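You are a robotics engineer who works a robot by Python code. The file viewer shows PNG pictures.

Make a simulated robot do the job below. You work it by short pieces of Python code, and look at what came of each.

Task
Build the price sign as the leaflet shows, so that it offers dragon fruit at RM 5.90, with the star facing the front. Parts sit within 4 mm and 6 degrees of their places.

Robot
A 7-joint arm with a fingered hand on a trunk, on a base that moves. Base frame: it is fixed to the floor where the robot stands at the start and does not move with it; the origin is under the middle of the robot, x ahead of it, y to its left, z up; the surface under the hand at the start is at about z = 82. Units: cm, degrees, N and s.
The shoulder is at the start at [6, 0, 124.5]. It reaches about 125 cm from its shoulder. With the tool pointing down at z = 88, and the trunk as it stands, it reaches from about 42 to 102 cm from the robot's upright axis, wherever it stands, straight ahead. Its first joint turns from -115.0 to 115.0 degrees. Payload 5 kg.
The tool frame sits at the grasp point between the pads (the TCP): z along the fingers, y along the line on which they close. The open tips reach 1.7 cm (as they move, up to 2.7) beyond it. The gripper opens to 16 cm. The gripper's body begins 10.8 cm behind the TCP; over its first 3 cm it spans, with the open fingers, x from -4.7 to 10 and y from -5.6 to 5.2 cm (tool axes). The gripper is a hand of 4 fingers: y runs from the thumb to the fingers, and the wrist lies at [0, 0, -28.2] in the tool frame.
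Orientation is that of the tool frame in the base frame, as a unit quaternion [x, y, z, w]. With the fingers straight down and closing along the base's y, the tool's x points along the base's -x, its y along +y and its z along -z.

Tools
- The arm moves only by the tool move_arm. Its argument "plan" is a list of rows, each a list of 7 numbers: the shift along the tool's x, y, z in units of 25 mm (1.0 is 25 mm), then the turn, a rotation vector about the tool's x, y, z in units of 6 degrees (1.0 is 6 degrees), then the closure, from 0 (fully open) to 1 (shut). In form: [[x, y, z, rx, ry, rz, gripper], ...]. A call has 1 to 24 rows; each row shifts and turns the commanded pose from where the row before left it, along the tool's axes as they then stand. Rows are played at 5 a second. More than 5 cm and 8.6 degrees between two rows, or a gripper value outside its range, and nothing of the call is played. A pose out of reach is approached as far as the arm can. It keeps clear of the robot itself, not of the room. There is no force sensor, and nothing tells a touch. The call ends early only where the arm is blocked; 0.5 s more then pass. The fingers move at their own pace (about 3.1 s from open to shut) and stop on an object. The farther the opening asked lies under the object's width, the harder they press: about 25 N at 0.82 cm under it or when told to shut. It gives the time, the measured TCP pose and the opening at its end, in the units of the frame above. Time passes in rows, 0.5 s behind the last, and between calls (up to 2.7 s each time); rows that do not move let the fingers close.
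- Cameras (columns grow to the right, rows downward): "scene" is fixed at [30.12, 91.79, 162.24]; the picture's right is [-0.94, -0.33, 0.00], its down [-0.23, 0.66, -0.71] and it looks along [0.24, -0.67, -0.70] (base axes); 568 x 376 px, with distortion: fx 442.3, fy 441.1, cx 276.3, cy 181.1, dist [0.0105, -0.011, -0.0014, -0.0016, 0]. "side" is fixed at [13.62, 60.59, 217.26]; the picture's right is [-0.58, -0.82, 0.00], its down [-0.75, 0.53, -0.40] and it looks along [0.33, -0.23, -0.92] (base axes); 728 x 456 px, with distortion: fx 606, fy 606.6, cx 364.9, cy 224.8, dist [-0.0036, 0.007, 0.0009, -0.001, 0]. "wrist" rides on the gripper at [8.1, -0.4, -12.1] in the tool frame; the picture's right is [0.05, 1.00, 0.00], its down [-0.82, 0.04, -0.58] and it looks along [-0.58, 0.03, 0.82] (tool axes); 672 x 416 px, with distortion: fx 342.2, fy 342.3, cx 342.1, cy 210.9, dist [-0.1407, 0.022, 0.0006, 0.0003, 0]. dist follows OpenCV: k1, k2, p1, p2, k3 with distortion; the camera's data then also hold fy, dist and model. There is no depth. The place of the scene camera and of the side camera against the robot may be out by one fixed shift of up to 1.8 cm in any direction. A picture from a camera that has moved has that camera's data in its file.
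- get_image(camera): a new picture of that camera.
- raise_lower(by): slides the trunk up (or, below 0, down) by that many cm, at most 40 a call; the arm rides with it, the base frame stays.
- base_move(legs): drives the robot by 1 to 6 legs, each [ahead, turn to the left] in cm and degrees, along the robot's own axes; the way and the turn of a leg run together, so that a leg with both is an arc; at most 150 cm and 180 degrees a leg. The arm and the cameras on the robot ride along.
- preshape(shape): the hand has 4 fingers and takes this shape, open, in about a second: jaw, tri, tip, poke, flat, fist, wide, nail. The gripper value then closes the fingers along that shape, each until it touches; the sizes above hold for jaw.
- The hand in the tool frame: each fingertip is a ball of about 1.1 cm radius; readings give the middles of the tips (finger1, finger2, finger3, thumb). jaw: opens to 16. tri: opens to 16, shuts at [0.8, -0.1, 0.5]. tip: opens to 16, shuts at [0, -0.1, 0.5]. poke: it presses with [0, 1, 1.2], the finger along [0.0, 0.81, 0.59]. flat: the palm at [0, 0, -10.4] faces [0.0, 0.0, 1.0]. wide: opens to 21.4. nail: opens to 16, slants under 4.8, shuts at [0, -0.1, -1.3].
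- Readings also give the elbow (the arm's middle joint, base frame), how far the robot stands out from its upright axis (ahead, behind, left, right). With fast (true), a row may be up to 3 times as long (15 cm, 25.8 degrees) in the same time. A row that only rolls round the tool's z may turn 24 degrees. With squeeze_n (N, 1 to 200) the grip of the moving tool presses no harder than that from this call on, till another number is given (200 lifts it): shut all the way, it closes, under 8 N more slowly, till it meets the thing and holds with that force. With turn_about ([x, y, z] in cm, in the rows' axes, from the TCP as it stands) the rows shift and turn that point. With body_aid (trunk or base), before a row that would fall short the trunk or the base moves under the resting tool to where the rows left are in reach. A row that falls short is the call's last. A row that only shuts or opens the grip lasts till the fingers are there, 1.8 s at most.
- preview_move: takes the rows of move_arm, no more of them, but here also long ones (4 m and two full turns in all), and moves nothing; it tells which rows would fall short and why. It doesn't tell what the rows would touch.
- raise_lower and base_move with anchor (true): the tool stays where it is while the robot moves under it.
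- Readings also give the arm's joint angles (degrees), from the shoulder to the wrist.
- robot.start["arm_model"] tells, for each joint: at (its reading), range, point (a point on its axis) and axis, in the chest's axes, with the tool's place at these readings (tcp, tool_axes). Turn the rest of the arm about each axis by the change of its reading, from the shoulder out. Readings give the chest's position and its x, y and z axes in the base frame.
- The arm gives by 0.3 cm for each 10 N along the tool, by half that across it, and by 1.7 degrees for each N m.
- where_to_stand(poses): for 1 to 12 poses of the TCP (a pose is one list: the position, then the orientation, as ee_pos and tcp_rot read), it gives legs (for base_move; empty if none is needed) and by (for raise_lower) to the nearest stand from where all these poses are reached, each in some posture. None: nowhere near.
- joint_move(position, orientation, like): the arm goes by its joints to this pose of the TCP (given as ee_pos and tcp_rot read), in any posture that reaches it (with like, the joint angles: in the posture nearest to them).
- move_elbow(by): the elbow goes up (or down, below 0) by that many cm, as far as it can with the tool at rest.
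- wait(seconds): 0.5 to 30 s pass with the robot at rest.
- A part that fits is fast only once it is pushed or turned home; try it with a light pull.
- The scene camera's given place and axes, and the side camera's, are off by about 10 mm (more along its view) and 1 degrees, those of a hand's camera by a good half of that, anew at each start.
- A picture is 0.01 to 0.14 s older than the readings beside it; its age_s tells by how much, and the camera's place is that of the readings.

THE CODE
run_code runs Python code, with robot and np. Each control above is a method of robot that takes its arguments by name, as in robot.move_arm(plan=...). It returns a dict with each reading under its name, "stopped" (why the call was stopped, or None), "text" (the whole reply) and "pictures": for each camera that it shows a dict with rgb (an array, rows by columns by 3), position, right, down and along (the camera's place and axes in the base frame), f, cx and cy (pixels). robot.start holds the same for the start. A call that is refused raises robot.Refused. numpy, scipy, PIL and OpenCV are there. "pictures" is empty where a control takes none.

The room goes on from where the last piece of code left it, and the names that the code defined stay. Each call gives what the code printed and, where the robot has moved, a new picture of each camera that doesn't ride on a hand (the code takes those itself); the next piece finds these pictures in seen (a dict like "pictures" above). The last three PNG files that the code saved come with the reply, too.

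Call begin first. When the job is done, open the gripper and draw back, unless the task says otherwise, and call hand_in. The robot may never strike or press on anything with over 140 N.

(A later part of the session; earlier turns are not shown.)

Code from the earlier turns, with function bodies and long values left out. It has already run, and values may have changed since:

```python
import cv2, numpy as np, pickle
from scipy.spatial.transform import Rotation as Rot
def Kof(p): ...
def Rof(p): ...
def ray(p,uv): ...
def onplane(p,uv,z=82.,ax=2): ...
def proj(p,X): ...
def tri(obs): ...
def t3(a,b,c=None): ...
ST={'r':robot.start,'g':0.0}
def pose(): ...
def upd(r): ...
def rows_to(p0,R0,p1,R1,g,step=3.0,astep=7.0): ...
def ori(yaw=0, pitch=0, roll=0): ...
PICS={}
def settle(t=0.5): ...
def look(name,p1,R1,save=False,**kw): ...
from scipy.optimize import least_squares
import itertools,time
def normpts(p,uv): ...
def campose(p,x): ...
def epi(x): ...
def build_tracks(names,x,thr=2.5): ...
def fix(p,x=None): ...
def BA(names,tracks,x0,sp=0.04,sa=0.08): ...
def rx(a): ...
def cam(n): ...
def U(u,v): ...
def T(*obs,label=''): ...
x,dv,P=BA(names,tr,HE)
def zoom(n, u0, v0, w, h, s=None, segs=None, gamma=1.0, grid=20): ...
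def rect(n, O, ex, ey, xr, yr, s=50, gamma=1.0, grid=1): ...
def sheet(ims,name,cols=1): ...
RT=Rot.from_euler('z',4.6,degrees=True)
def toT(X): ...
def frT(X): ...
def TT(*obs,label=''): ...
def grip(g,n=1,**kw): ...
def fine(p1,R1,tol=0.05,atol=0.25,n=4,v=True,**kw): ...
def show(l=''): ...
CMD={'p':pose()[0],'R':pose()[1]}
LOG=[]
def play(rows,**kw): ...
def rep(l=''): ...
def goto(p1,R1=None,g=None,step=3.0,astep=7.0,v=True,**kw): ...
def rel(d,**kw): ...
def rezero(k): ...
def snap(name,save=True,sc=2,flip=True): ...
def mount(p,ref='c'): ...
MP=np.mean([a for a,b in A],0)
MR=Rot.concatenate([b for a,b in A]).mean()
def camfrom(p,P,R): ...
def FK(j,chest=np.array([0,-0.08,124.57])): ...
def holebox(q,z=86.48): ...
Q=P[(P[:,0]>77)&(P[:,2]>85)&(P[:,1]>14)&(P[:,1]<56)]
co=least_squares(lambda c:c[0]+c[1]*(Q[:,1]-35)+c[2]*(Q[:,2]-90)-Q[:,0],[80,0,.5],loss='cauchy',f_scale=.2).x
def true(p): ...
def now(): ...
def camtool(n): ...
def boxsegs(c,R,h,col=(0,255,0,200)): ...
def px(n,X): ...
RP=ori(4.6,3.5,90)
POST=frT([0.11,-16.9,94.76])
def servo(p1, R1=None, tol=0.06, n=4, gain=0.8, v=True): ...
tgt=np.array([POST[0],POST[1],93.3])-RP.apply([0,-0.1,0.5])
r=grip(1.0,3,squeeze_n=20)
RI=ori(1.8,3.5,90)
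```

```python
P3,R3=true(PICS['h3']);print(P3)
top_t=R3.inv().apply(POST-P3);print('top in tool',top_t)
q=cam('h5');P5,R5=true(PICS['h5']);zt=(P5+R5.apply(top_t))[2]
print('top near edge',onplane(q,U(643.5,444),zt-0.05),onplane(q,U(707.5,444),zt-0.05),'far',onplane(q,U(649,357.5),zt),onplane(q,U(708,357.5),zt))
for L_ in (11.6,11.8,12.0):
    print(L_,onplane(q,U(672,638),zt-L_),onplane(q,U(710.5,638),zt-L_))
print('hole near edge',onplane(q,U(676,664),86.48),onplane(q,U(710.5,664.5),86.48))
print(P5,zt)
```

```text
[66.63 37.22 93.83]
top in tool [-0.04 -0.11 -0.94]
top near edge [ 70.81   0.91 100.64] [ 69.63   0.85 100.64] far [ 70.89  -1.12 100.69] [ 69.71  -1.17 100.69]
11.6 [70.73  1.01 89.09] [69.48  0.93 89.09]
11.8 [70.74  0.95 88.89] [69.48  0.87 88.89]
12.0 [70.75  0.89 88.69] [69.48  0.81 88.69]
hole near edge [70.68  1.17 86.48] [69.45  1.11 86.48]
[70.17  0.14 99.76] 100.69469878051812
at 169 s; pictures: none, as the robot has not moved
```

```python
foot_t=R5.inv().apply(np.array([70.14,-0.09,88.89])-P5);print(foot_t)
RI=ori(1.8,4.0,90)
def tcp_for(X,R,pt): return np.array(X,float)-R.apply(pt)
t=tcp_for([70.06,0.10,86.95],RI,foot_t)
goto(t+[-0.15,0,0.2],RI,step=0.6);servo(t)
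snap('h6',False);q=cam('h6');P6,R6=true(PICS['h6']);zf=(P6+R6.apply(foot_t))[2];print(zf,P6+R6.apply(foot_t))
sheet([zoom('h6',650,570,90,110,8,gamma=.6,grid=10)],'z1')
```

```text
[-0.18 -0.71 10.85]
 cmd [69.85  0.28 98.02] dev [-0.06  0.14 -0.02 -0.14  0.19 -0.18] w 0.94 t 170.1
servo [70.05  0.34 98.01] err [0.05 0.06 0.19] rot [-0.12  0.19 -0.17]
87.12243015062938 [70.05  0.14 87.12]
at 172 s; pictures: scene, side, z1.png
```

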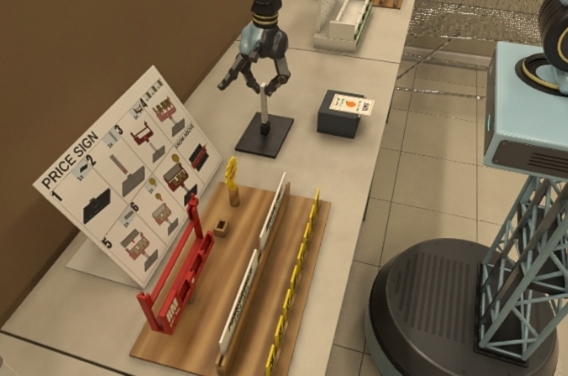

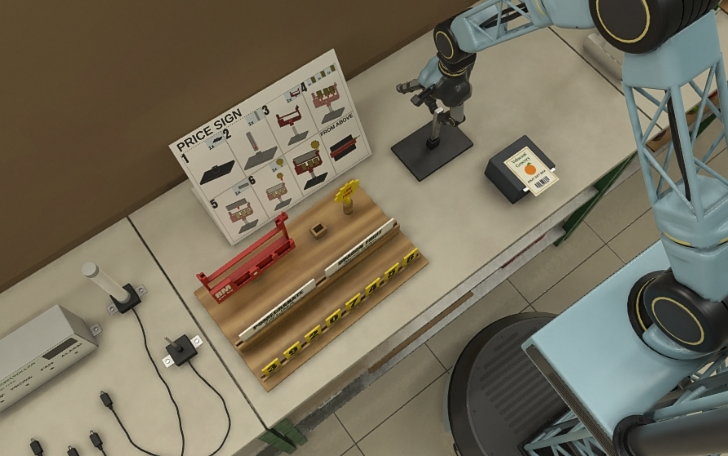

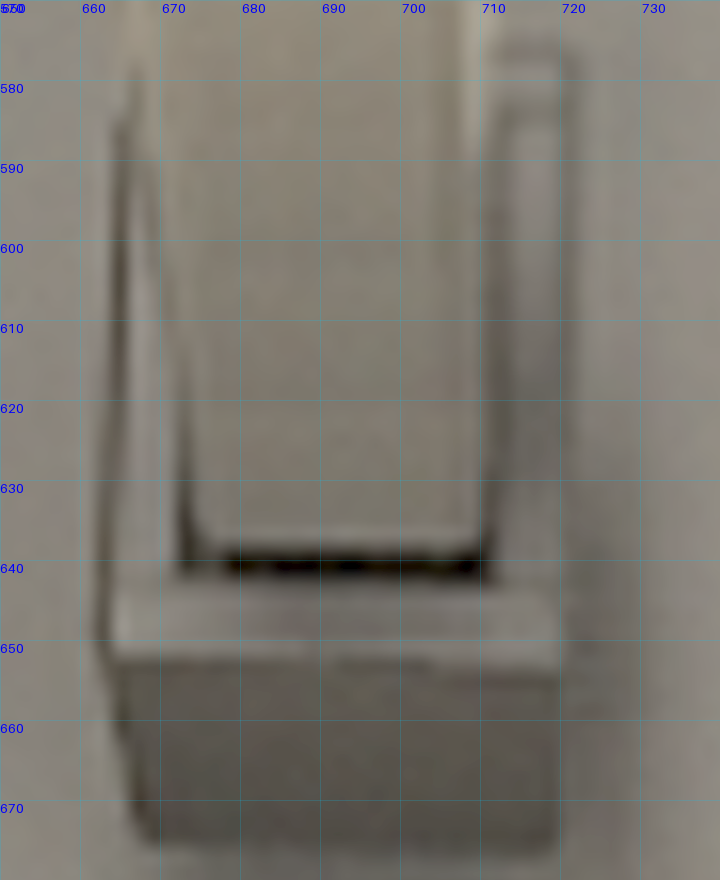

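```python
print(onplane(q,U(691.5,638),zf),onplane(q,U(691.5,643),86.48))
ims=[]
rel([0,-0.04,-0.4],step=0.2);snap('h7',False);ims.append(zoom('h7',630,340,110,360,2.6,gamma=.6))
rel([0,0,-0.4],step=0.2);snap('h8',False);ims.append(zoom('h8',630,340,110,360,2.6,gamma=.6))
rel([0,0,-0.3],step=0.15);snap('h9',False);ims.append(zoom('h9',630,340,110,360,2.6,gamma=.6))
print([true(PICS[n])[0] for n in('h7','h8','h9')])
sheet(ims,'z1',3)
```

```text
[70.01  1.13 87.12] [70.02  1.11 86.48]
 cmd [70.11  0.23 97.46] dev [-0.07 -0.1  -0.05 -0.14  0.19 -0.18] w 0.94 t 173.2
 cmd [70.11  0.23 97.06] dev [-0.14  0.    0.03 -0.14  0.19 -0.18] w 0.95 t 174.0
 cmd [70.11  0.23 96.76] dev [ 0.   -0.11 -0.15 -0.14  0.19 -0.18] w 0.95 t 174.8
[array([69.95,  0.32, 97.36]), array([69.98,  0.21, 96.94]), array([70.07,  0.25, 96.58])]
at 175 s; pictures: scene, side, z1.png
```

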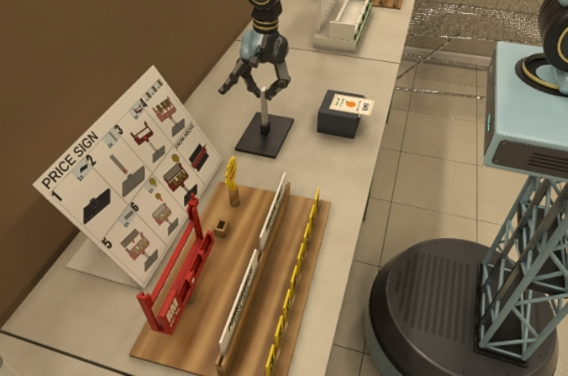

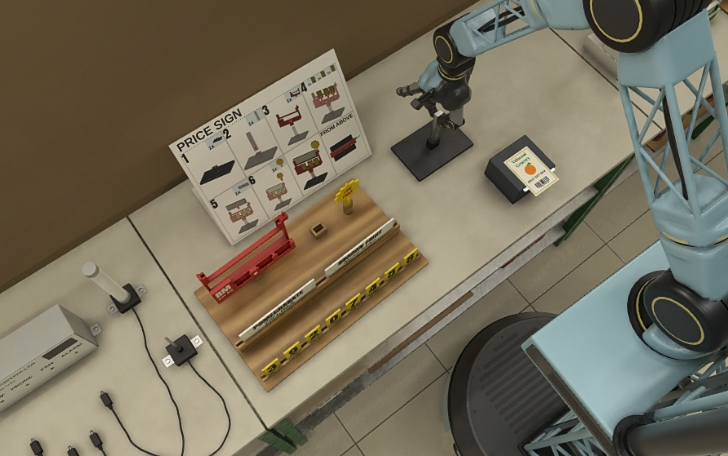

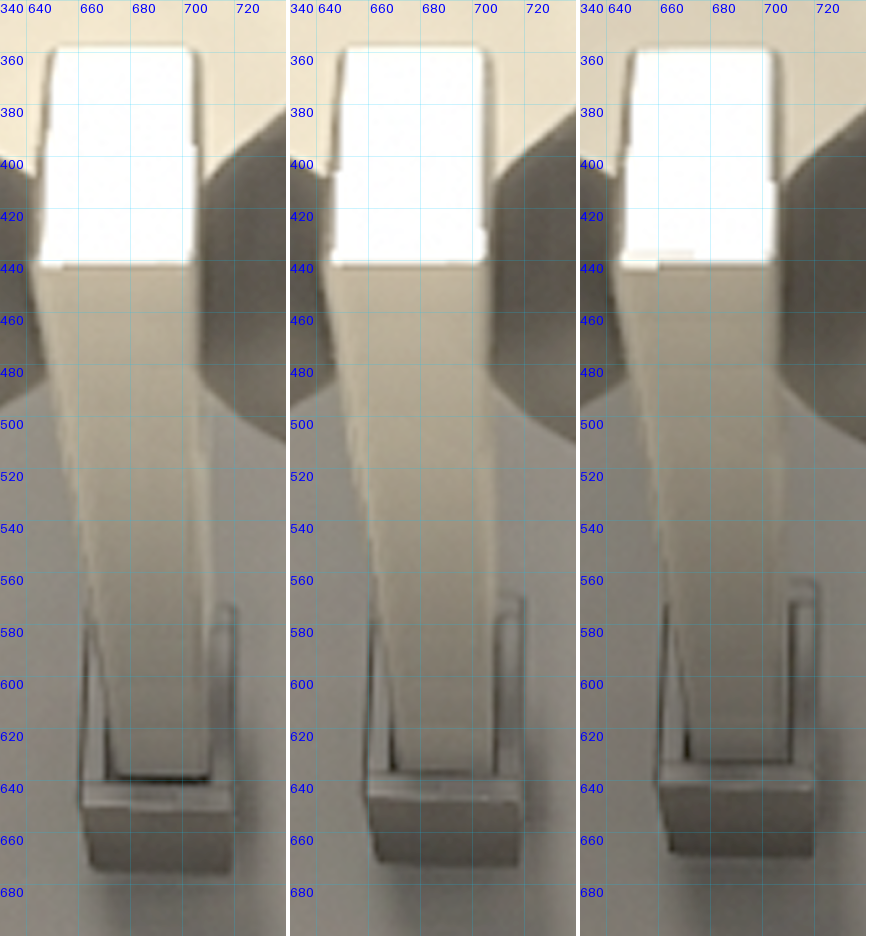

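```python
ims=[]
for i,dz in enumerate((-1.0,-0.8,-0.4,-0.3,-0.3)):
    rel([0,0,dz],step=0.25,v=False);n='i%d'%i;snap(n,False);ims.append(zoom(n,630,330,110,340,2.4,gamma=.6))
    P_,R_=true(PICS[n]);print(CMD['p'],P_-CMD['p'],LOG[-1][:3],'foot',(P_+R_.apply(foot_t))[2],ST['r']['fingertips'][1::2])
sheet(ims,'z1',5)
```

```text
[70.11  0.23 95.76] [-0.12  0.14 -0.1 ] [-0.08 -0.14 -0.08] foot 84.7831828256105 [[0.01, 1.27, 0.61], [-0.01, -1.58, 0.3]]
[70.11  0.23 94.96] [-0.22  0.11 -0.18] [-0.2   0.04 -0.21] foot 83.9020657003675 [[0.01, 1.27, 0.61], [-0.01, -1.58, 0.3]]
[70.11  0.23 94.56] [-0.02  0.07 -0.17] [ 0.02 -0.02 -0.29] foot 83.51487689088304 [[0.01, 1.27, 0.61], [-0.01, -1.58, 0.3]]
[70.11  0.23 94.26] [-0.11  0.16 -0.14] [-0.11  0.08 -0.18] foot 83.24205451652826 [[0.01, 1.27, 0.61], [-0.01, -1.58, 0.3]]
[70.11  0.23 93.96] [-0.17  0.19  0.06] [-0.09  0.1   0.04] foot 83.14533936777224 [[0.01, 1.27, 0.61], [-0.01, -1.58, 0.3]]
at 179 s; pictures: scene, side, z1.png
```

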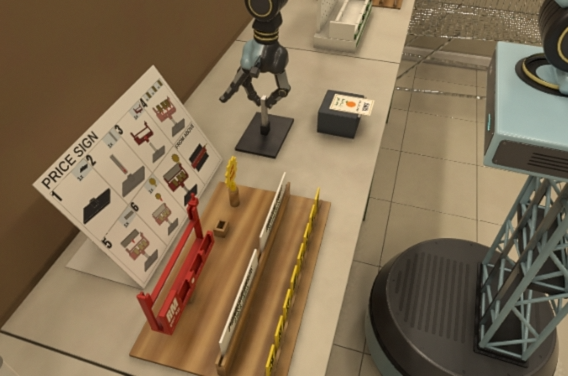

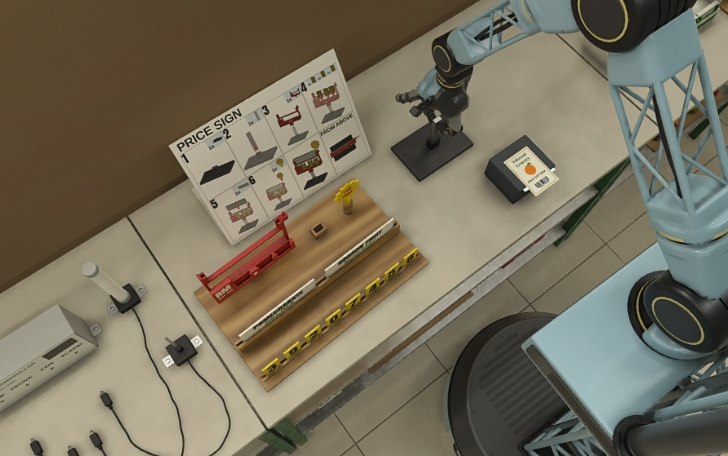

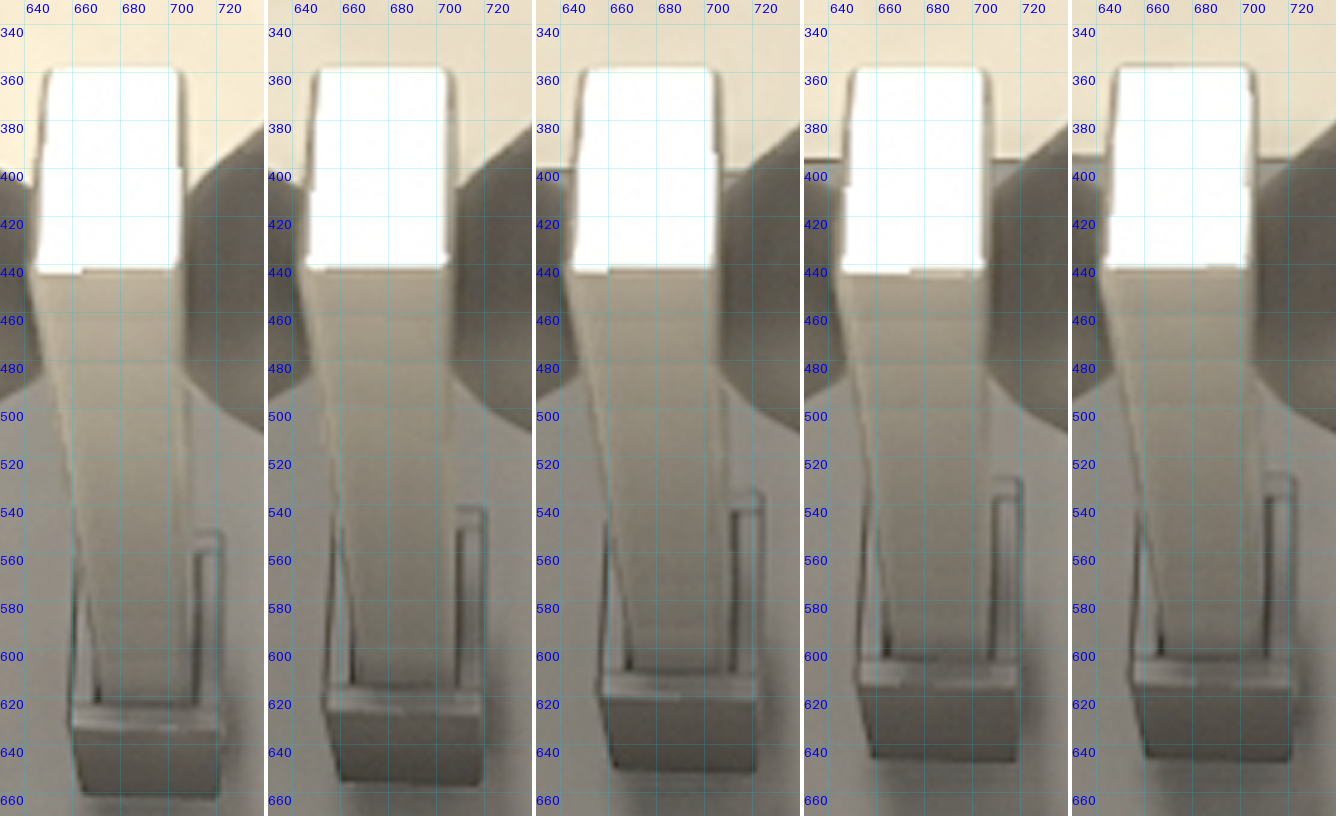

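```python
ims=[]
for i,dz in enumerate((-0.3,-0.2)):
    rel([0,0,dz],step=0.15,v=False);n='j%d'%i;snap(n,False);ims.append(zoom(n,630,330,110,340,2.4,gamma=.6))
    P_,R_=true(PICS[n]);print(CMD['p'],P_-CMD['p'],LOG[-1][:3],'foot',(P_+R_.apply(foot_t))[2],ST['r']['fingertips'][1::2])
rel([0,0,0.55],step=0.2)
grip(0.78,3);snap('j2',False);ims.append(zoom('j2',630,330,110,340,2.4,gamma=.6))
rel([0,0,6],step=1.5);settle();snap('j3',False)
sheet(ims,'z1',5)
look('j4',[62,0,104],ori(1.8,0,45),True)
look('j5',[60,0,101],ori(1.8,10,0),True)
```

```text
[70.11  0.23 93.66] [-0.16  0.08  0.3 ] [-0.13 -0.05  0.29] foot 83.08243131075497 [[0.01, 1.27, 0.61], [-0.01, -1.58, 0.3]]
[70.11  0.23 93.46] [0.04 0.11 0.46] [-0.02 -0.04  0.5 ] foot 83.04258516233062 [[0.03, 1.27, 0.51], [-0.01, -1.58, 0.3]]
 cmd [70.11  0.23 94.01] dev [-0.09  0.    0.   -0.06 -0.05 -0.18] w 0.99 t 181.9
 cmd [ 70.11   0.23 100.01] dev [-0.08  0.17 -0.07 -0.21 -0.06 -0.27] w 3.64 t 185.1
j4 [ 61.75  -0.13 103.83] [8.2, 26.3, 9.8, 119.2, -7.8, 34.9, -39.8]
j5 [ 59.84   0.11 100.91] [14.8, 25.5, 17.2, 129.0, -23.5, 18.2, -69.7]
at 190 s; pictures: scene, side, z1.png, j4.png, j5.png
```

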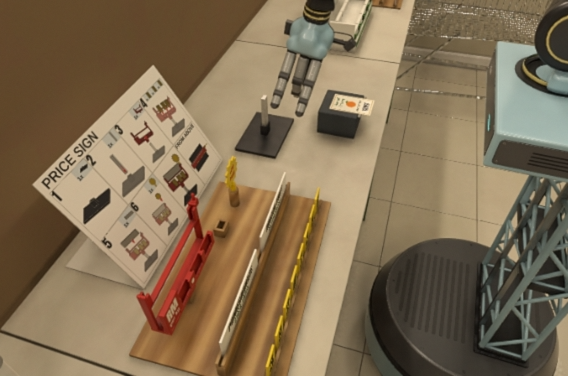

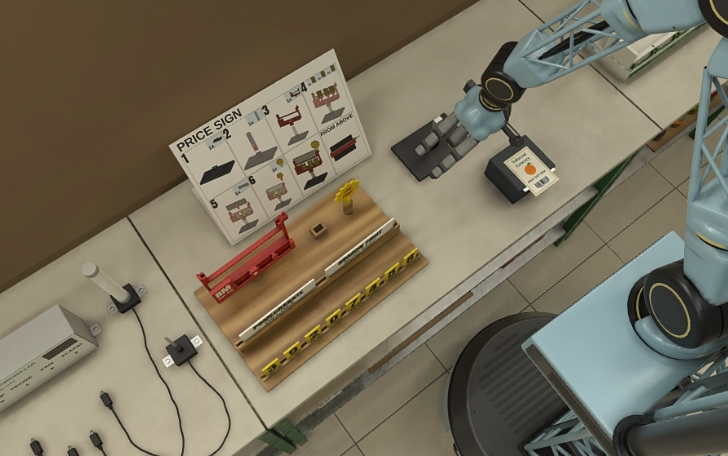

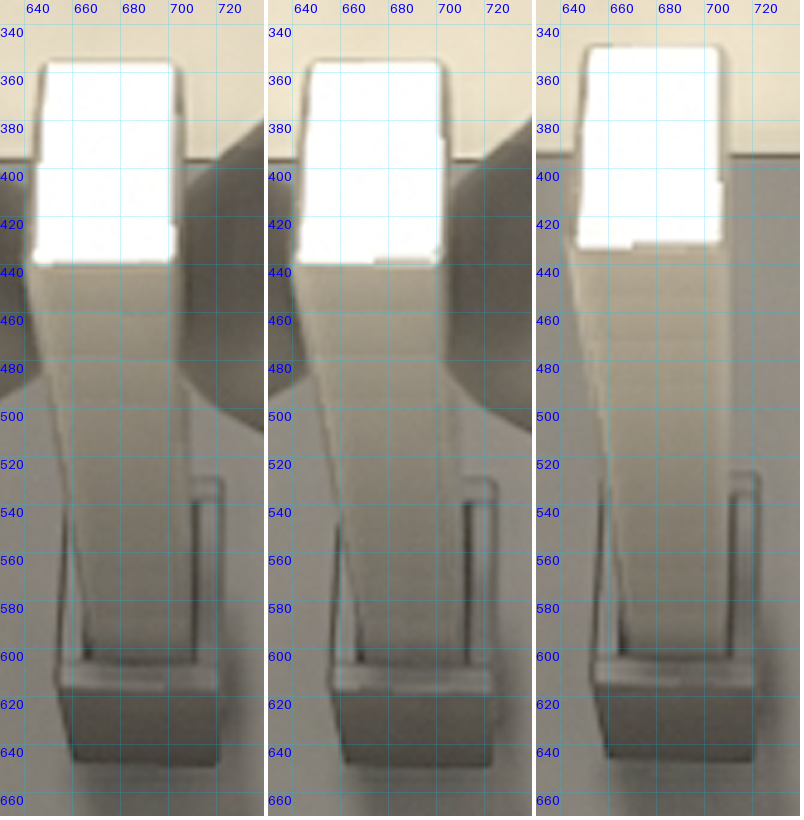

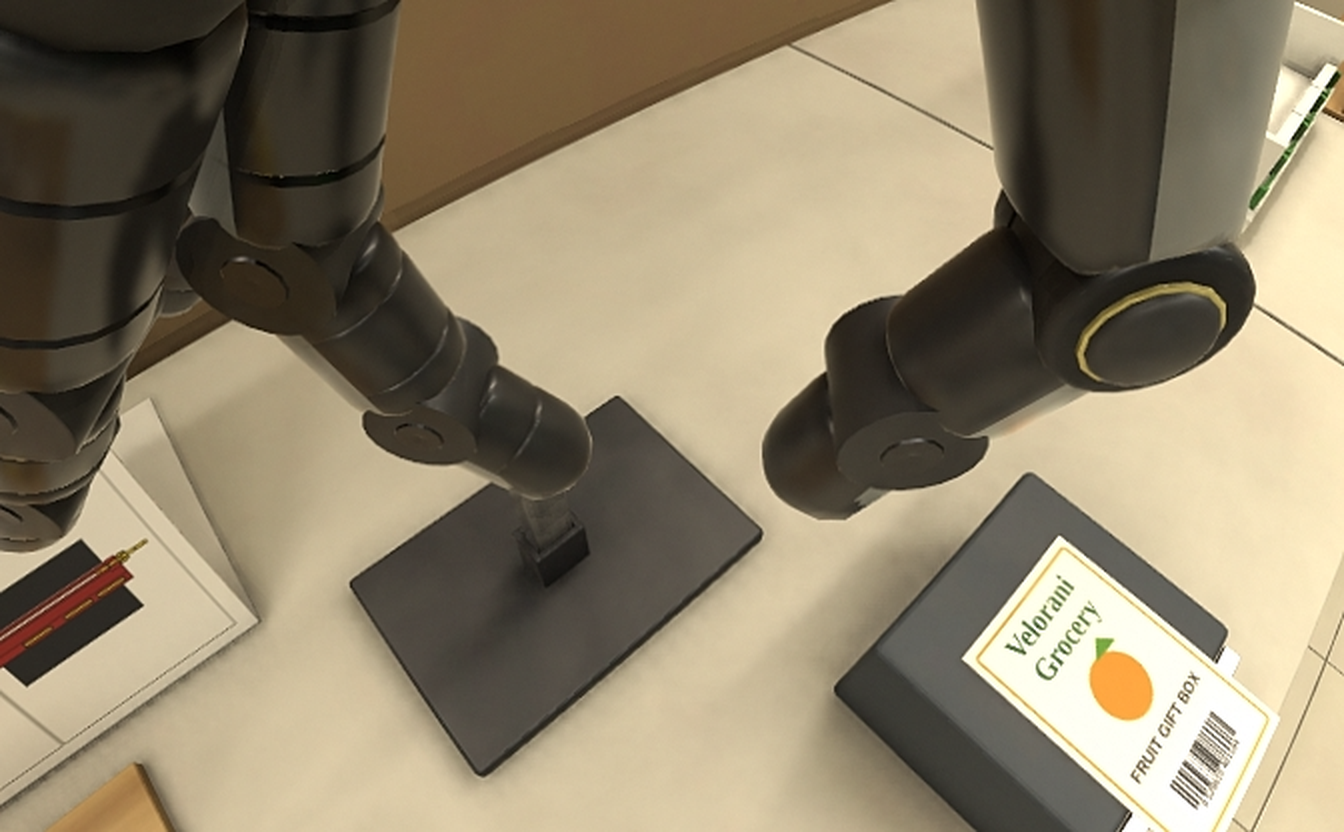

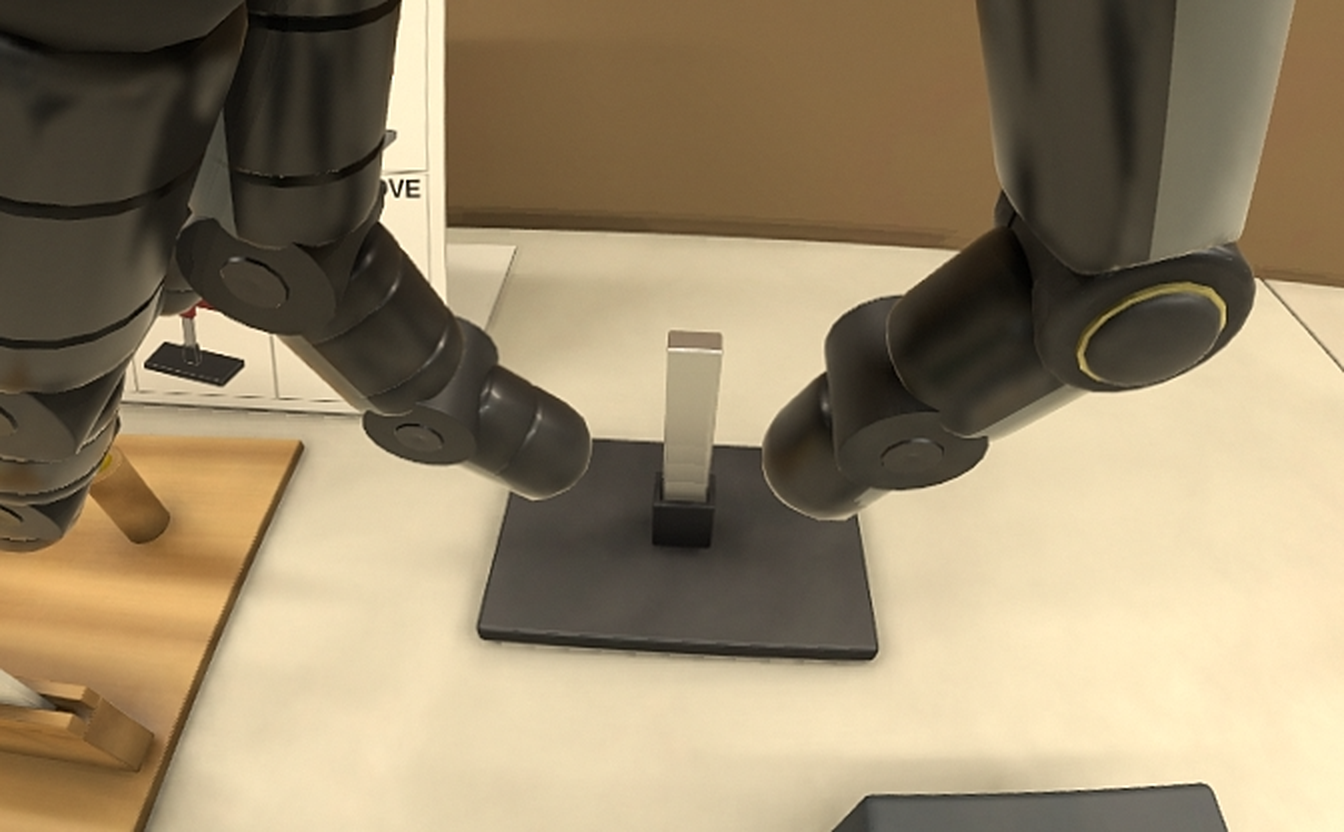

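```python
goto([60,5,110],ori(1.8,0,0),v=False)
r=upd(robot.preshape(shape='jaw'));ST['g']=0.0
def aim(X,yaw,pitch,dist):
    # tool pose whose camera looks at X from dist
    R=ori(yaw,pitch,0);Rc=(R*MR);d=Rc.apply([0,0,1]);return np.array(X)-d*dist-R.apply(MP),R
SL=frT([0.1,1.05,88])
for n,yw in(('k1',50),('k2',-45),('k3',5)):
    t,R=aim(SL,yw,12,36);print(t)
    if n=='k1': goto([t[0],t[1],110],R,v=False)
    t[2]=max(t[2],104.5)
    look(n,t,R)
ims=[]
for n in('k1','k2','k3'):
    u,v=px(n,SL)[0];ims.append(zoom(n,int(u-50),int(v-40),100,120,4.6,grid=10,gamma=.7))
for n in('j3','j5'):
    u,v=px(n,[70,0.1,95])[0];ims.append(zoom(n,int(u-50),int(v-50),100,100,4.6,grid=10))
sheet(ims,'z1',3)
```

```text
[ 55.32  42.37 102.29]
k1 [ 55.21  42.46 104.38] [-13.7, 33.0, 32.7, 113.8, -32.5, 29.3, -72.2]
[ 53.23  65.82 102.29]
k2 [ 53.25  65.85 104.17] [-56.9, 50.3, 2.4, 72.4, -15.3, 61.2, 21.5]
[ 49.19  52.94 102.29]
k3 [ 49.18  53.   104.48] [-45.0, 33.6, 12.4, 106.1, -28.0, 36.1, -17.9]
at 204 s; pictures: scene, side, z1.png
```

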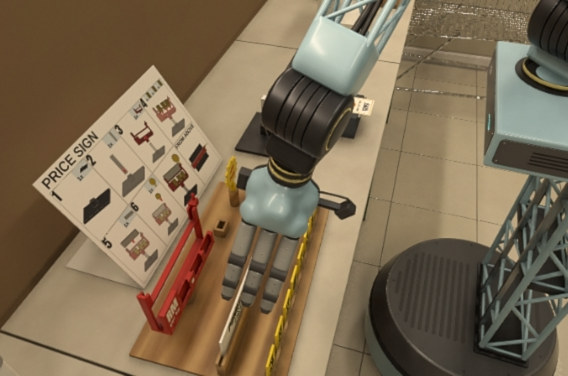

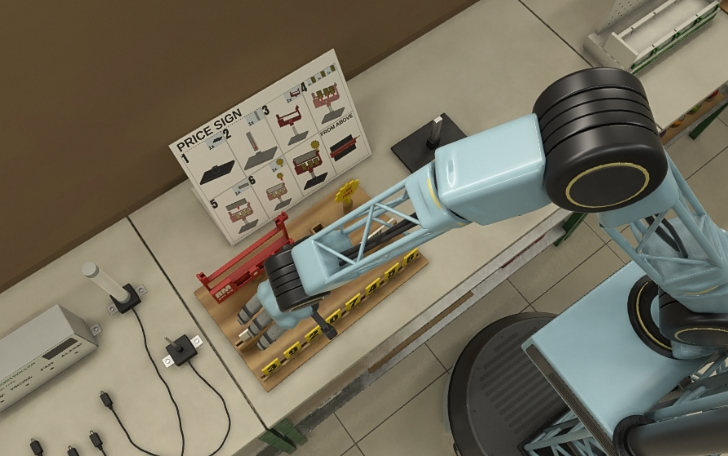

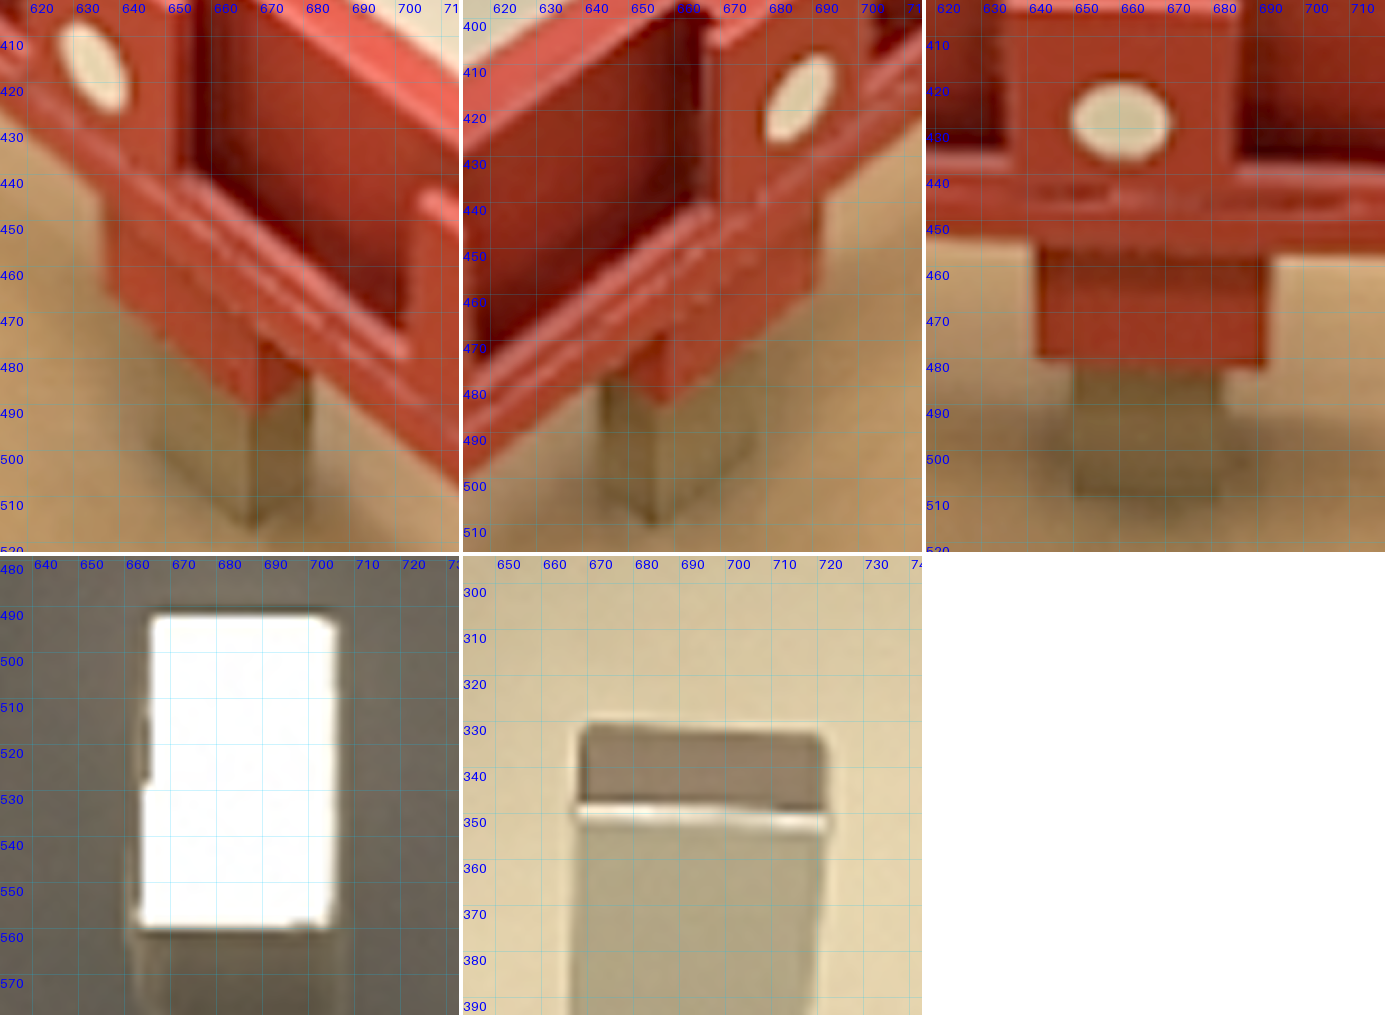

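```python
a=TT(('c7',550.5,617.5),('k1',635.5,465.5),('k2',657.5,484.5),('k3',642,480.3),('b2',454,293),label='sleeve BFL')
b=TT(('c7',607,617),('k1',669,492),('k2',691.3,459),('k3',692.5,483.3),('b2',497,291.5),label='sleeve BFR')
TT(('c7',562.5,652),('k2',655.5,511),('k3',650,510.5),('b2',471,316.5),label='stub FL')
TT(('c7',598.5,651.5),('k1',667,517.5),('k3',681.5,512),('b2',499,315.5),label='stub FR')
TT(('c7',563.5,555),('k1',634,417),('k2',687,417.5),('k3',660.3,428.3),('b2',447,247),label='dot')
PT=TT(('j3',684.2,526),('j5',695,340.7),label='post top')
# frame model: origin = middle of the plate's underside
FB={'plate':((-1.82,-10.5,0),(1.82,10.5,0.6)),'rm':((-1.82,5.45,.6),(-0.8,10.5,6.65)),'wall':((-1.0,-10.5,.6),(-0.8,5.45,3.6)),
'endblk':((-1.82,-10.5,.6),(-0.8,-9.75,3.6)),'blk2':((-1.82,-5.5,.6),(-0.8,-4.7,3.6)),'dotblk':((-1.82,-0.5,.6),(-0.8,1.25,3.6)),
'bar':((0.55,-9.9,7.05),(1.85,9.9,7.45)),'upL':((0.5,9.9,.6),(1.9,10.4,11.4)),'upR':((0.5,-10.4,.6),(1.9,-9.9,11.4)),
'lipLF':((0.5,8.95,7.45),(0.87,9.9,10.9)),'lipLB':((1.53,8.95,7.45),(1.9,9.9,10.9)),'lipRF':((0.5,-9.9,7.45),(0.87,-8.95,10.9)),'lipRB':((1.53,-9.9,7.45),(1.9,-8.95,10.9)),
'pegblk':((0.55,-11.8,10.0),(1.85,-10.4,11.4)),'sleeve':((-1.0,-1.4,-2.95),(1.0,1.4,0))}
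def fsegs(O,R,keys=None,col=(0,255,0,170)):
    s=[]
    for k,(lo,hi) in FB.items():
        if keys and k not in keys:continue
        lo,hi=np.array(lo),np.array(hi);s+=boxsegs(O+R.apply((lo+hi)/2),R,(hi-lo)/2,col)
    return s
RF0=RT*Rot.from_euler('x',-1.25,degrees=True);OF0=frT([0.2,1.06,88.88])
print('sleeve in model',RF0.inv().apply(a-OF0),RF0.inv().apply(b-OF0))
def autoz(n,segs,s=2,pad=12,**kw):
    uv=px(n,np.array([x[i] for x in segs for i in(0,1)]));lo=np.maximum(uv.min(0)-pad,0);hi=np.minimum(uv.max(0)+pad,[1344,832])
    return zoom(n,int(lo[0]),int(lo[1]),int(hi[0]-lo[0]),int(hi[1]-lo[1]),s,segs=segs,grid=0,**kw)
S=fsegs(OF0,RF0)
sheet([autoz('d1',S,2),autoz('d2',S,2)],'z1');sheet([autoz('d3',S,2),autoz('k1',S,2.2)],'z2',2);sheet([autoz('k3',S,2.6)],'z3')
```

```text
sleeve BFL [64.07 56.31 85.78] tray [-0.74  2.38 85.78] res [0.1 0.5 0.4 0.2 0.2]
sleeve BFR [64.3  53.58 85.8 ] tray [-0.73 -0.37 85.8 ] res [0.5 0.4 0.4 0.2 0.1]
stub FL [64.54 55.96 82.77] tray [-0.3   1.99 82.77] res [0.3 0.4 0.6 0.3]
stub FR [64.63 54.09 82.85] tray [-0.36  0.11 82.85] res [0.2 0.1 0.5 0.3]
dot [63.24 55.27 90.76] tray [-1.65  1.41 90.76] res [0.1 0.2 0.1 0.2 0.1]
post top [69.98  0.07 95.17] tray [  0.64 -54.15  95.17] res [0.1 0.1]
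sleeve in model [-0.94  1.39 -3.07] [-0.93 -1.36 -3.11]
at 204 s; pictures: z1.png, z2.png, z3.png
```

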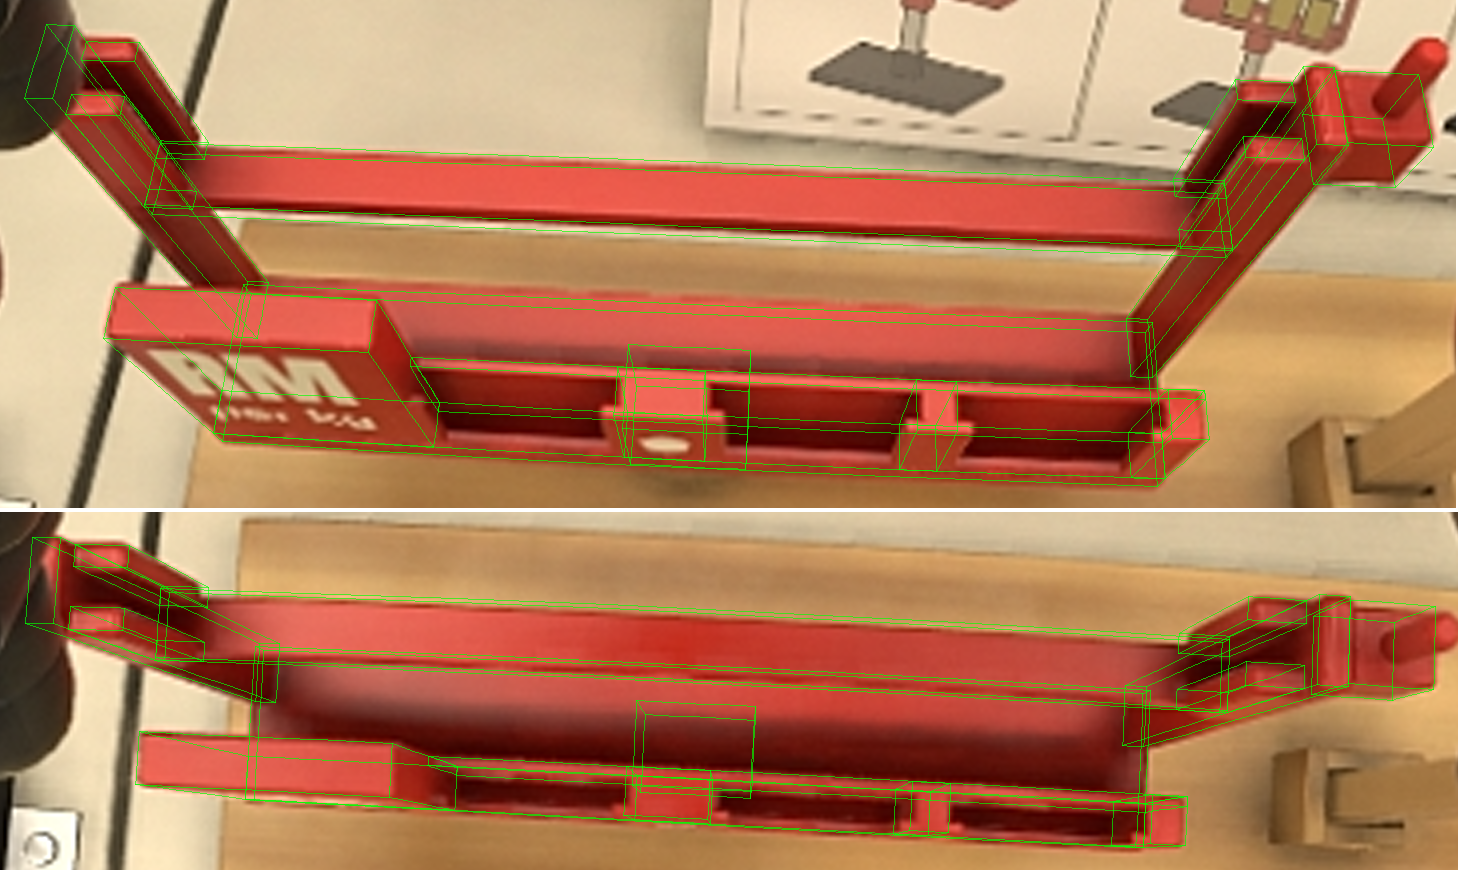

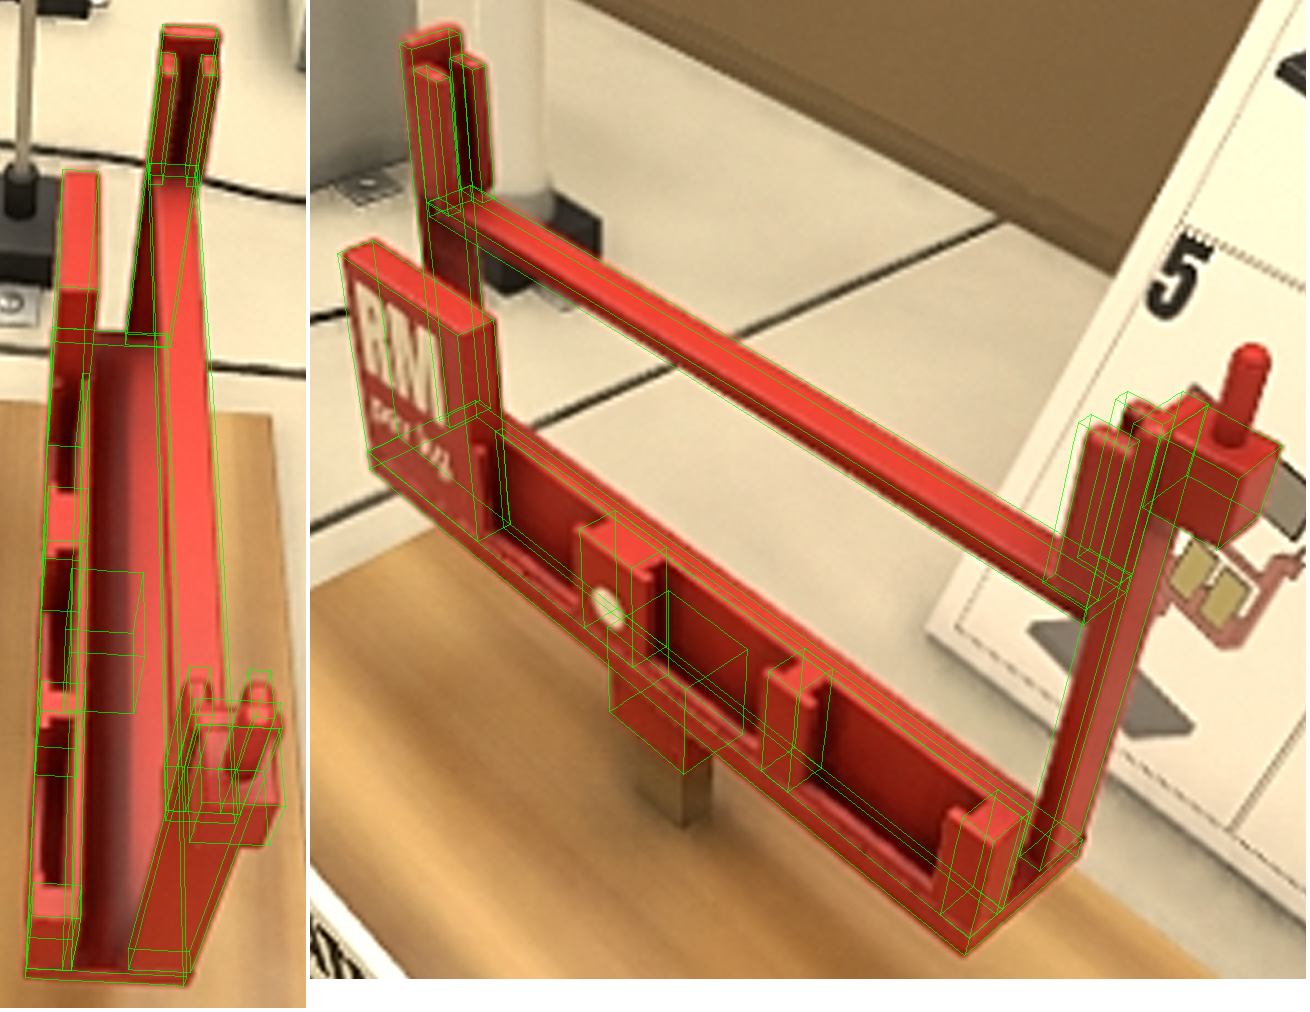

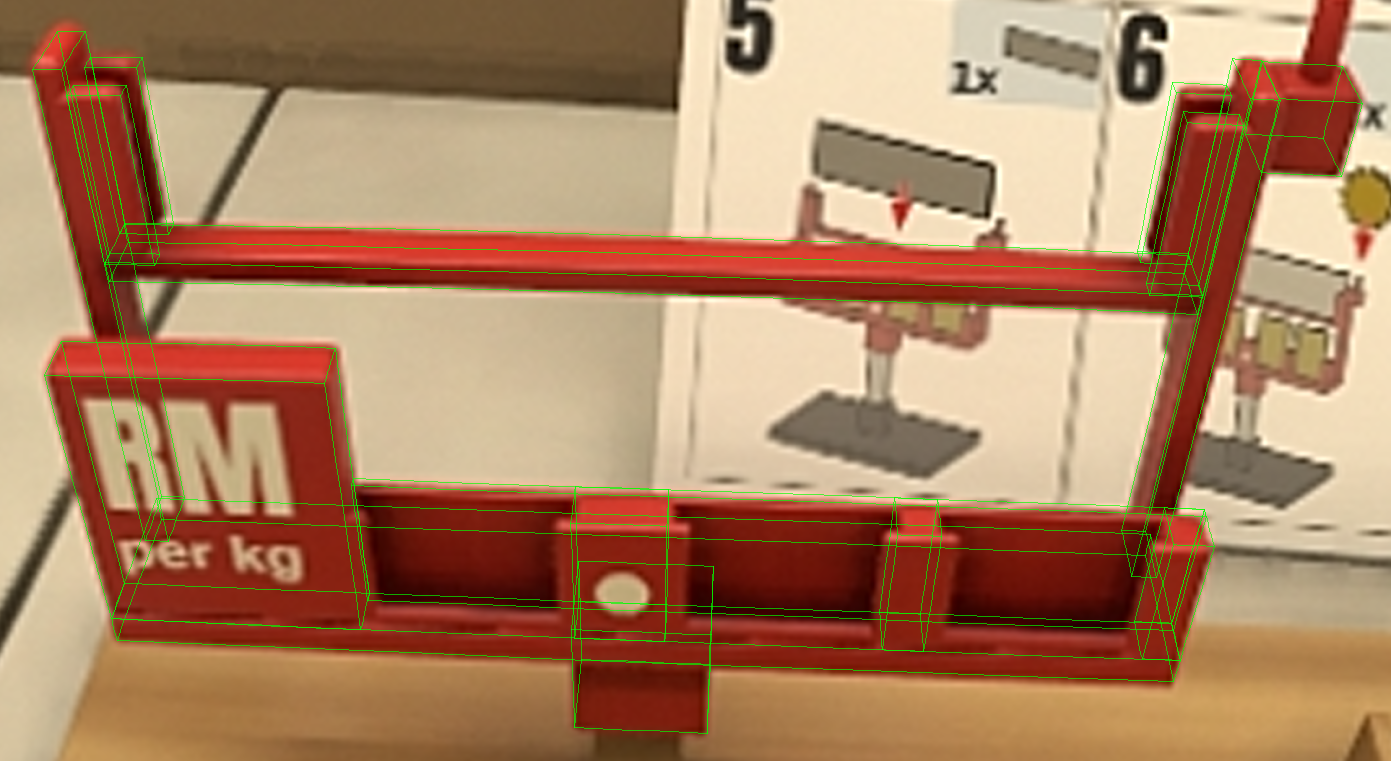

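```python
FB['sleeve']=((-0.935,-1.36,-3.09),(1.015,1.39,0));FB['blk2']=((-1.82,-5.6,.6),(-0.8,-4.9,3.6));FB['dotblk']=((-1.82,-0.5,.6),(-0.8,1.2,3.6));FB['bar']=((0.62,-9.9,7.05),(1.8,9.9,7.45))
RG=RF0*ori(0,1.5,90)
tg=OF0+RF0.apply([-1.31,0.3,2.25])-RG.apply([0,-0.1,0.5]);print(tg)
goto([52,53,112],ori(4.6,5,20),g=0.5,v=False)
goto([tg[0],tg[1],112],RG)
goto(tg+[0.15,0,9],RG,step=2);settle();snap('l1')
print(now()[0],ST['r']['fingertips'],ST['r']['joint angles'])
```

```text
[63.87 55.33 91.63]
 cmd [ 63.87  55.33 112.  ] dev [ 0.08 -0.07 -0.02 -0.03  0.17 -0.16] w 7.96 t 208.6
 cmd [ 64.02  55.33 100.63] dev [ 0.04  0.26 -0.25  0.05  0.09  0.09] w 7.96 t 210.3
[ 63.88  55.56 100.4 ] [[2.97, 5.1, 0.58], [-0.02, 5.0, 0.69], [-2.97, 4.91, 0.59], [-0.04, -5.21, 0.49]] [-45.0, 49.9, -1.0, 77.8, -1.3, 52.0, 40.4]
at 211 s; pictures: scene, side, l1.png
```

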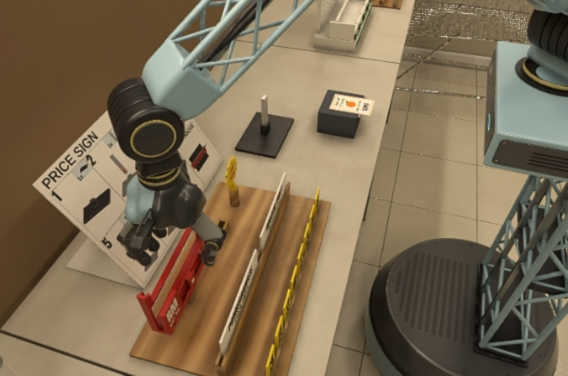

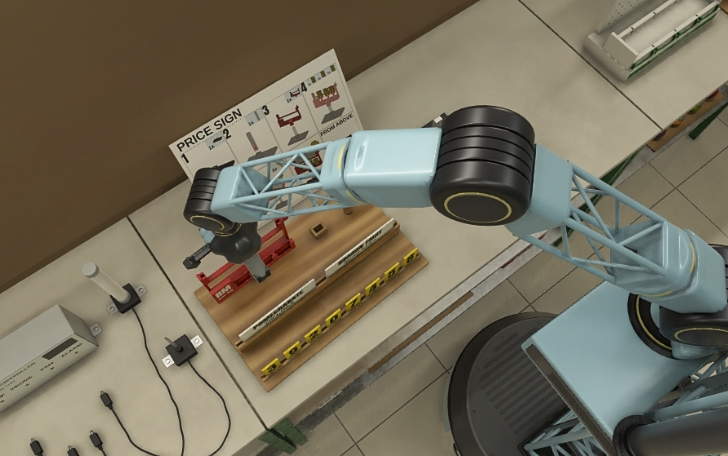

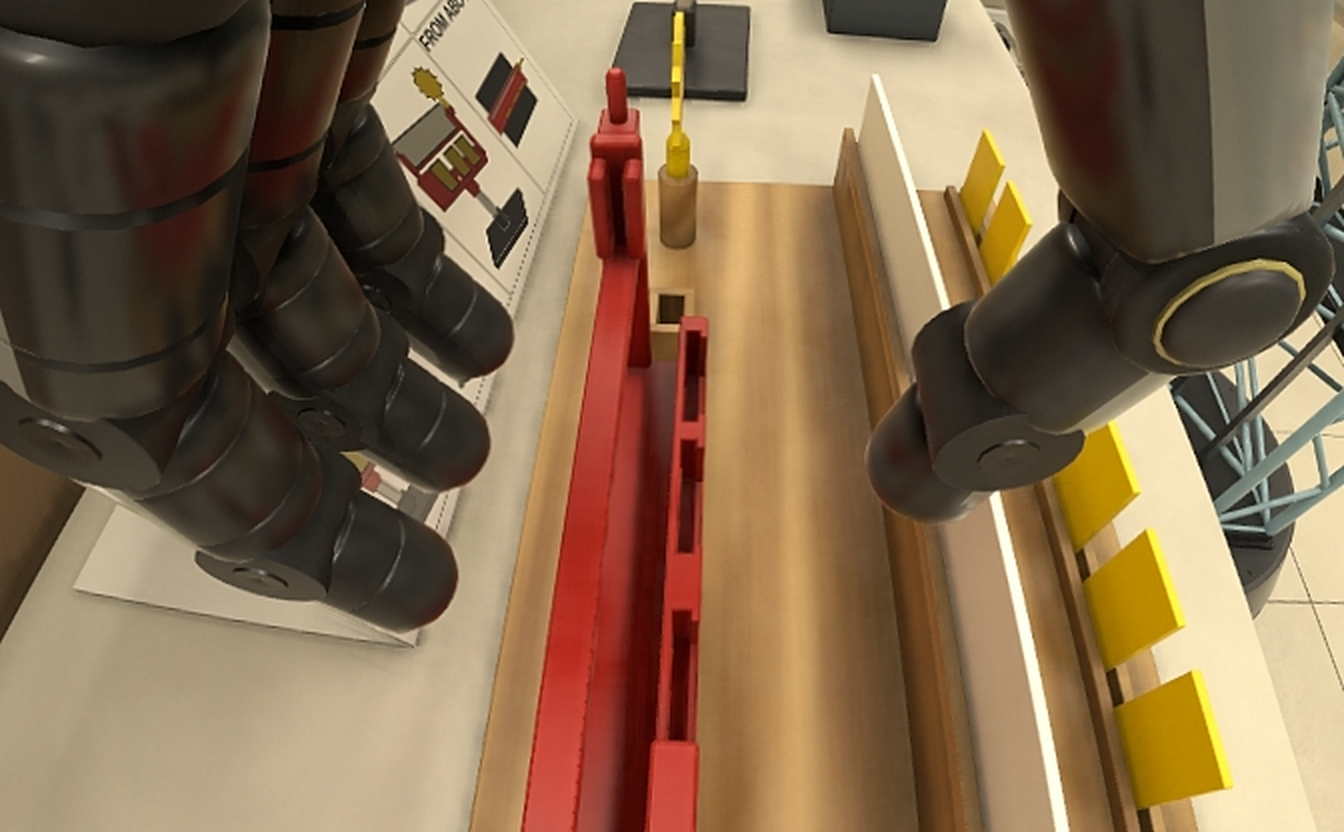

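```python
goto(tg+[0.12,-0.2,0.25],RG,step=1.2);servo(tg);snap('l2',False)
grip(0.87,3);print(ST['r']['fingertips'],ST['r']['grip_width']);settle();snap('l3')
S=fsegs(OF0,RF0,['plate','wall','dotblk','blk2','endblk','bar','upR','pegblk'])
sheet([zoom('l2',440,0,400,832,1.3,segs=S,grid=0),zoom('l3',440,0,400,832,1.3,segs=S,grid=0)],'z1',2)
```

```text
cmd [63.99 55.13 91.88] dev [-0.28  0.08 -0.1   0.05  0.09  0.09] w 7.96 t 212.9
servo [64.11 55.6  91.64] err [0.24 0.27 0.01] rot [0.12 0.09 0.04]
[[3.01, 1.97, 0.61], [-0.02, 2.1, 0.74], [-3.05, 2.16, 0.69], [0.05, -2.43, 0.49]] 1.91
at 218 s; pictures: scene, side, l3.png, z1.png
```

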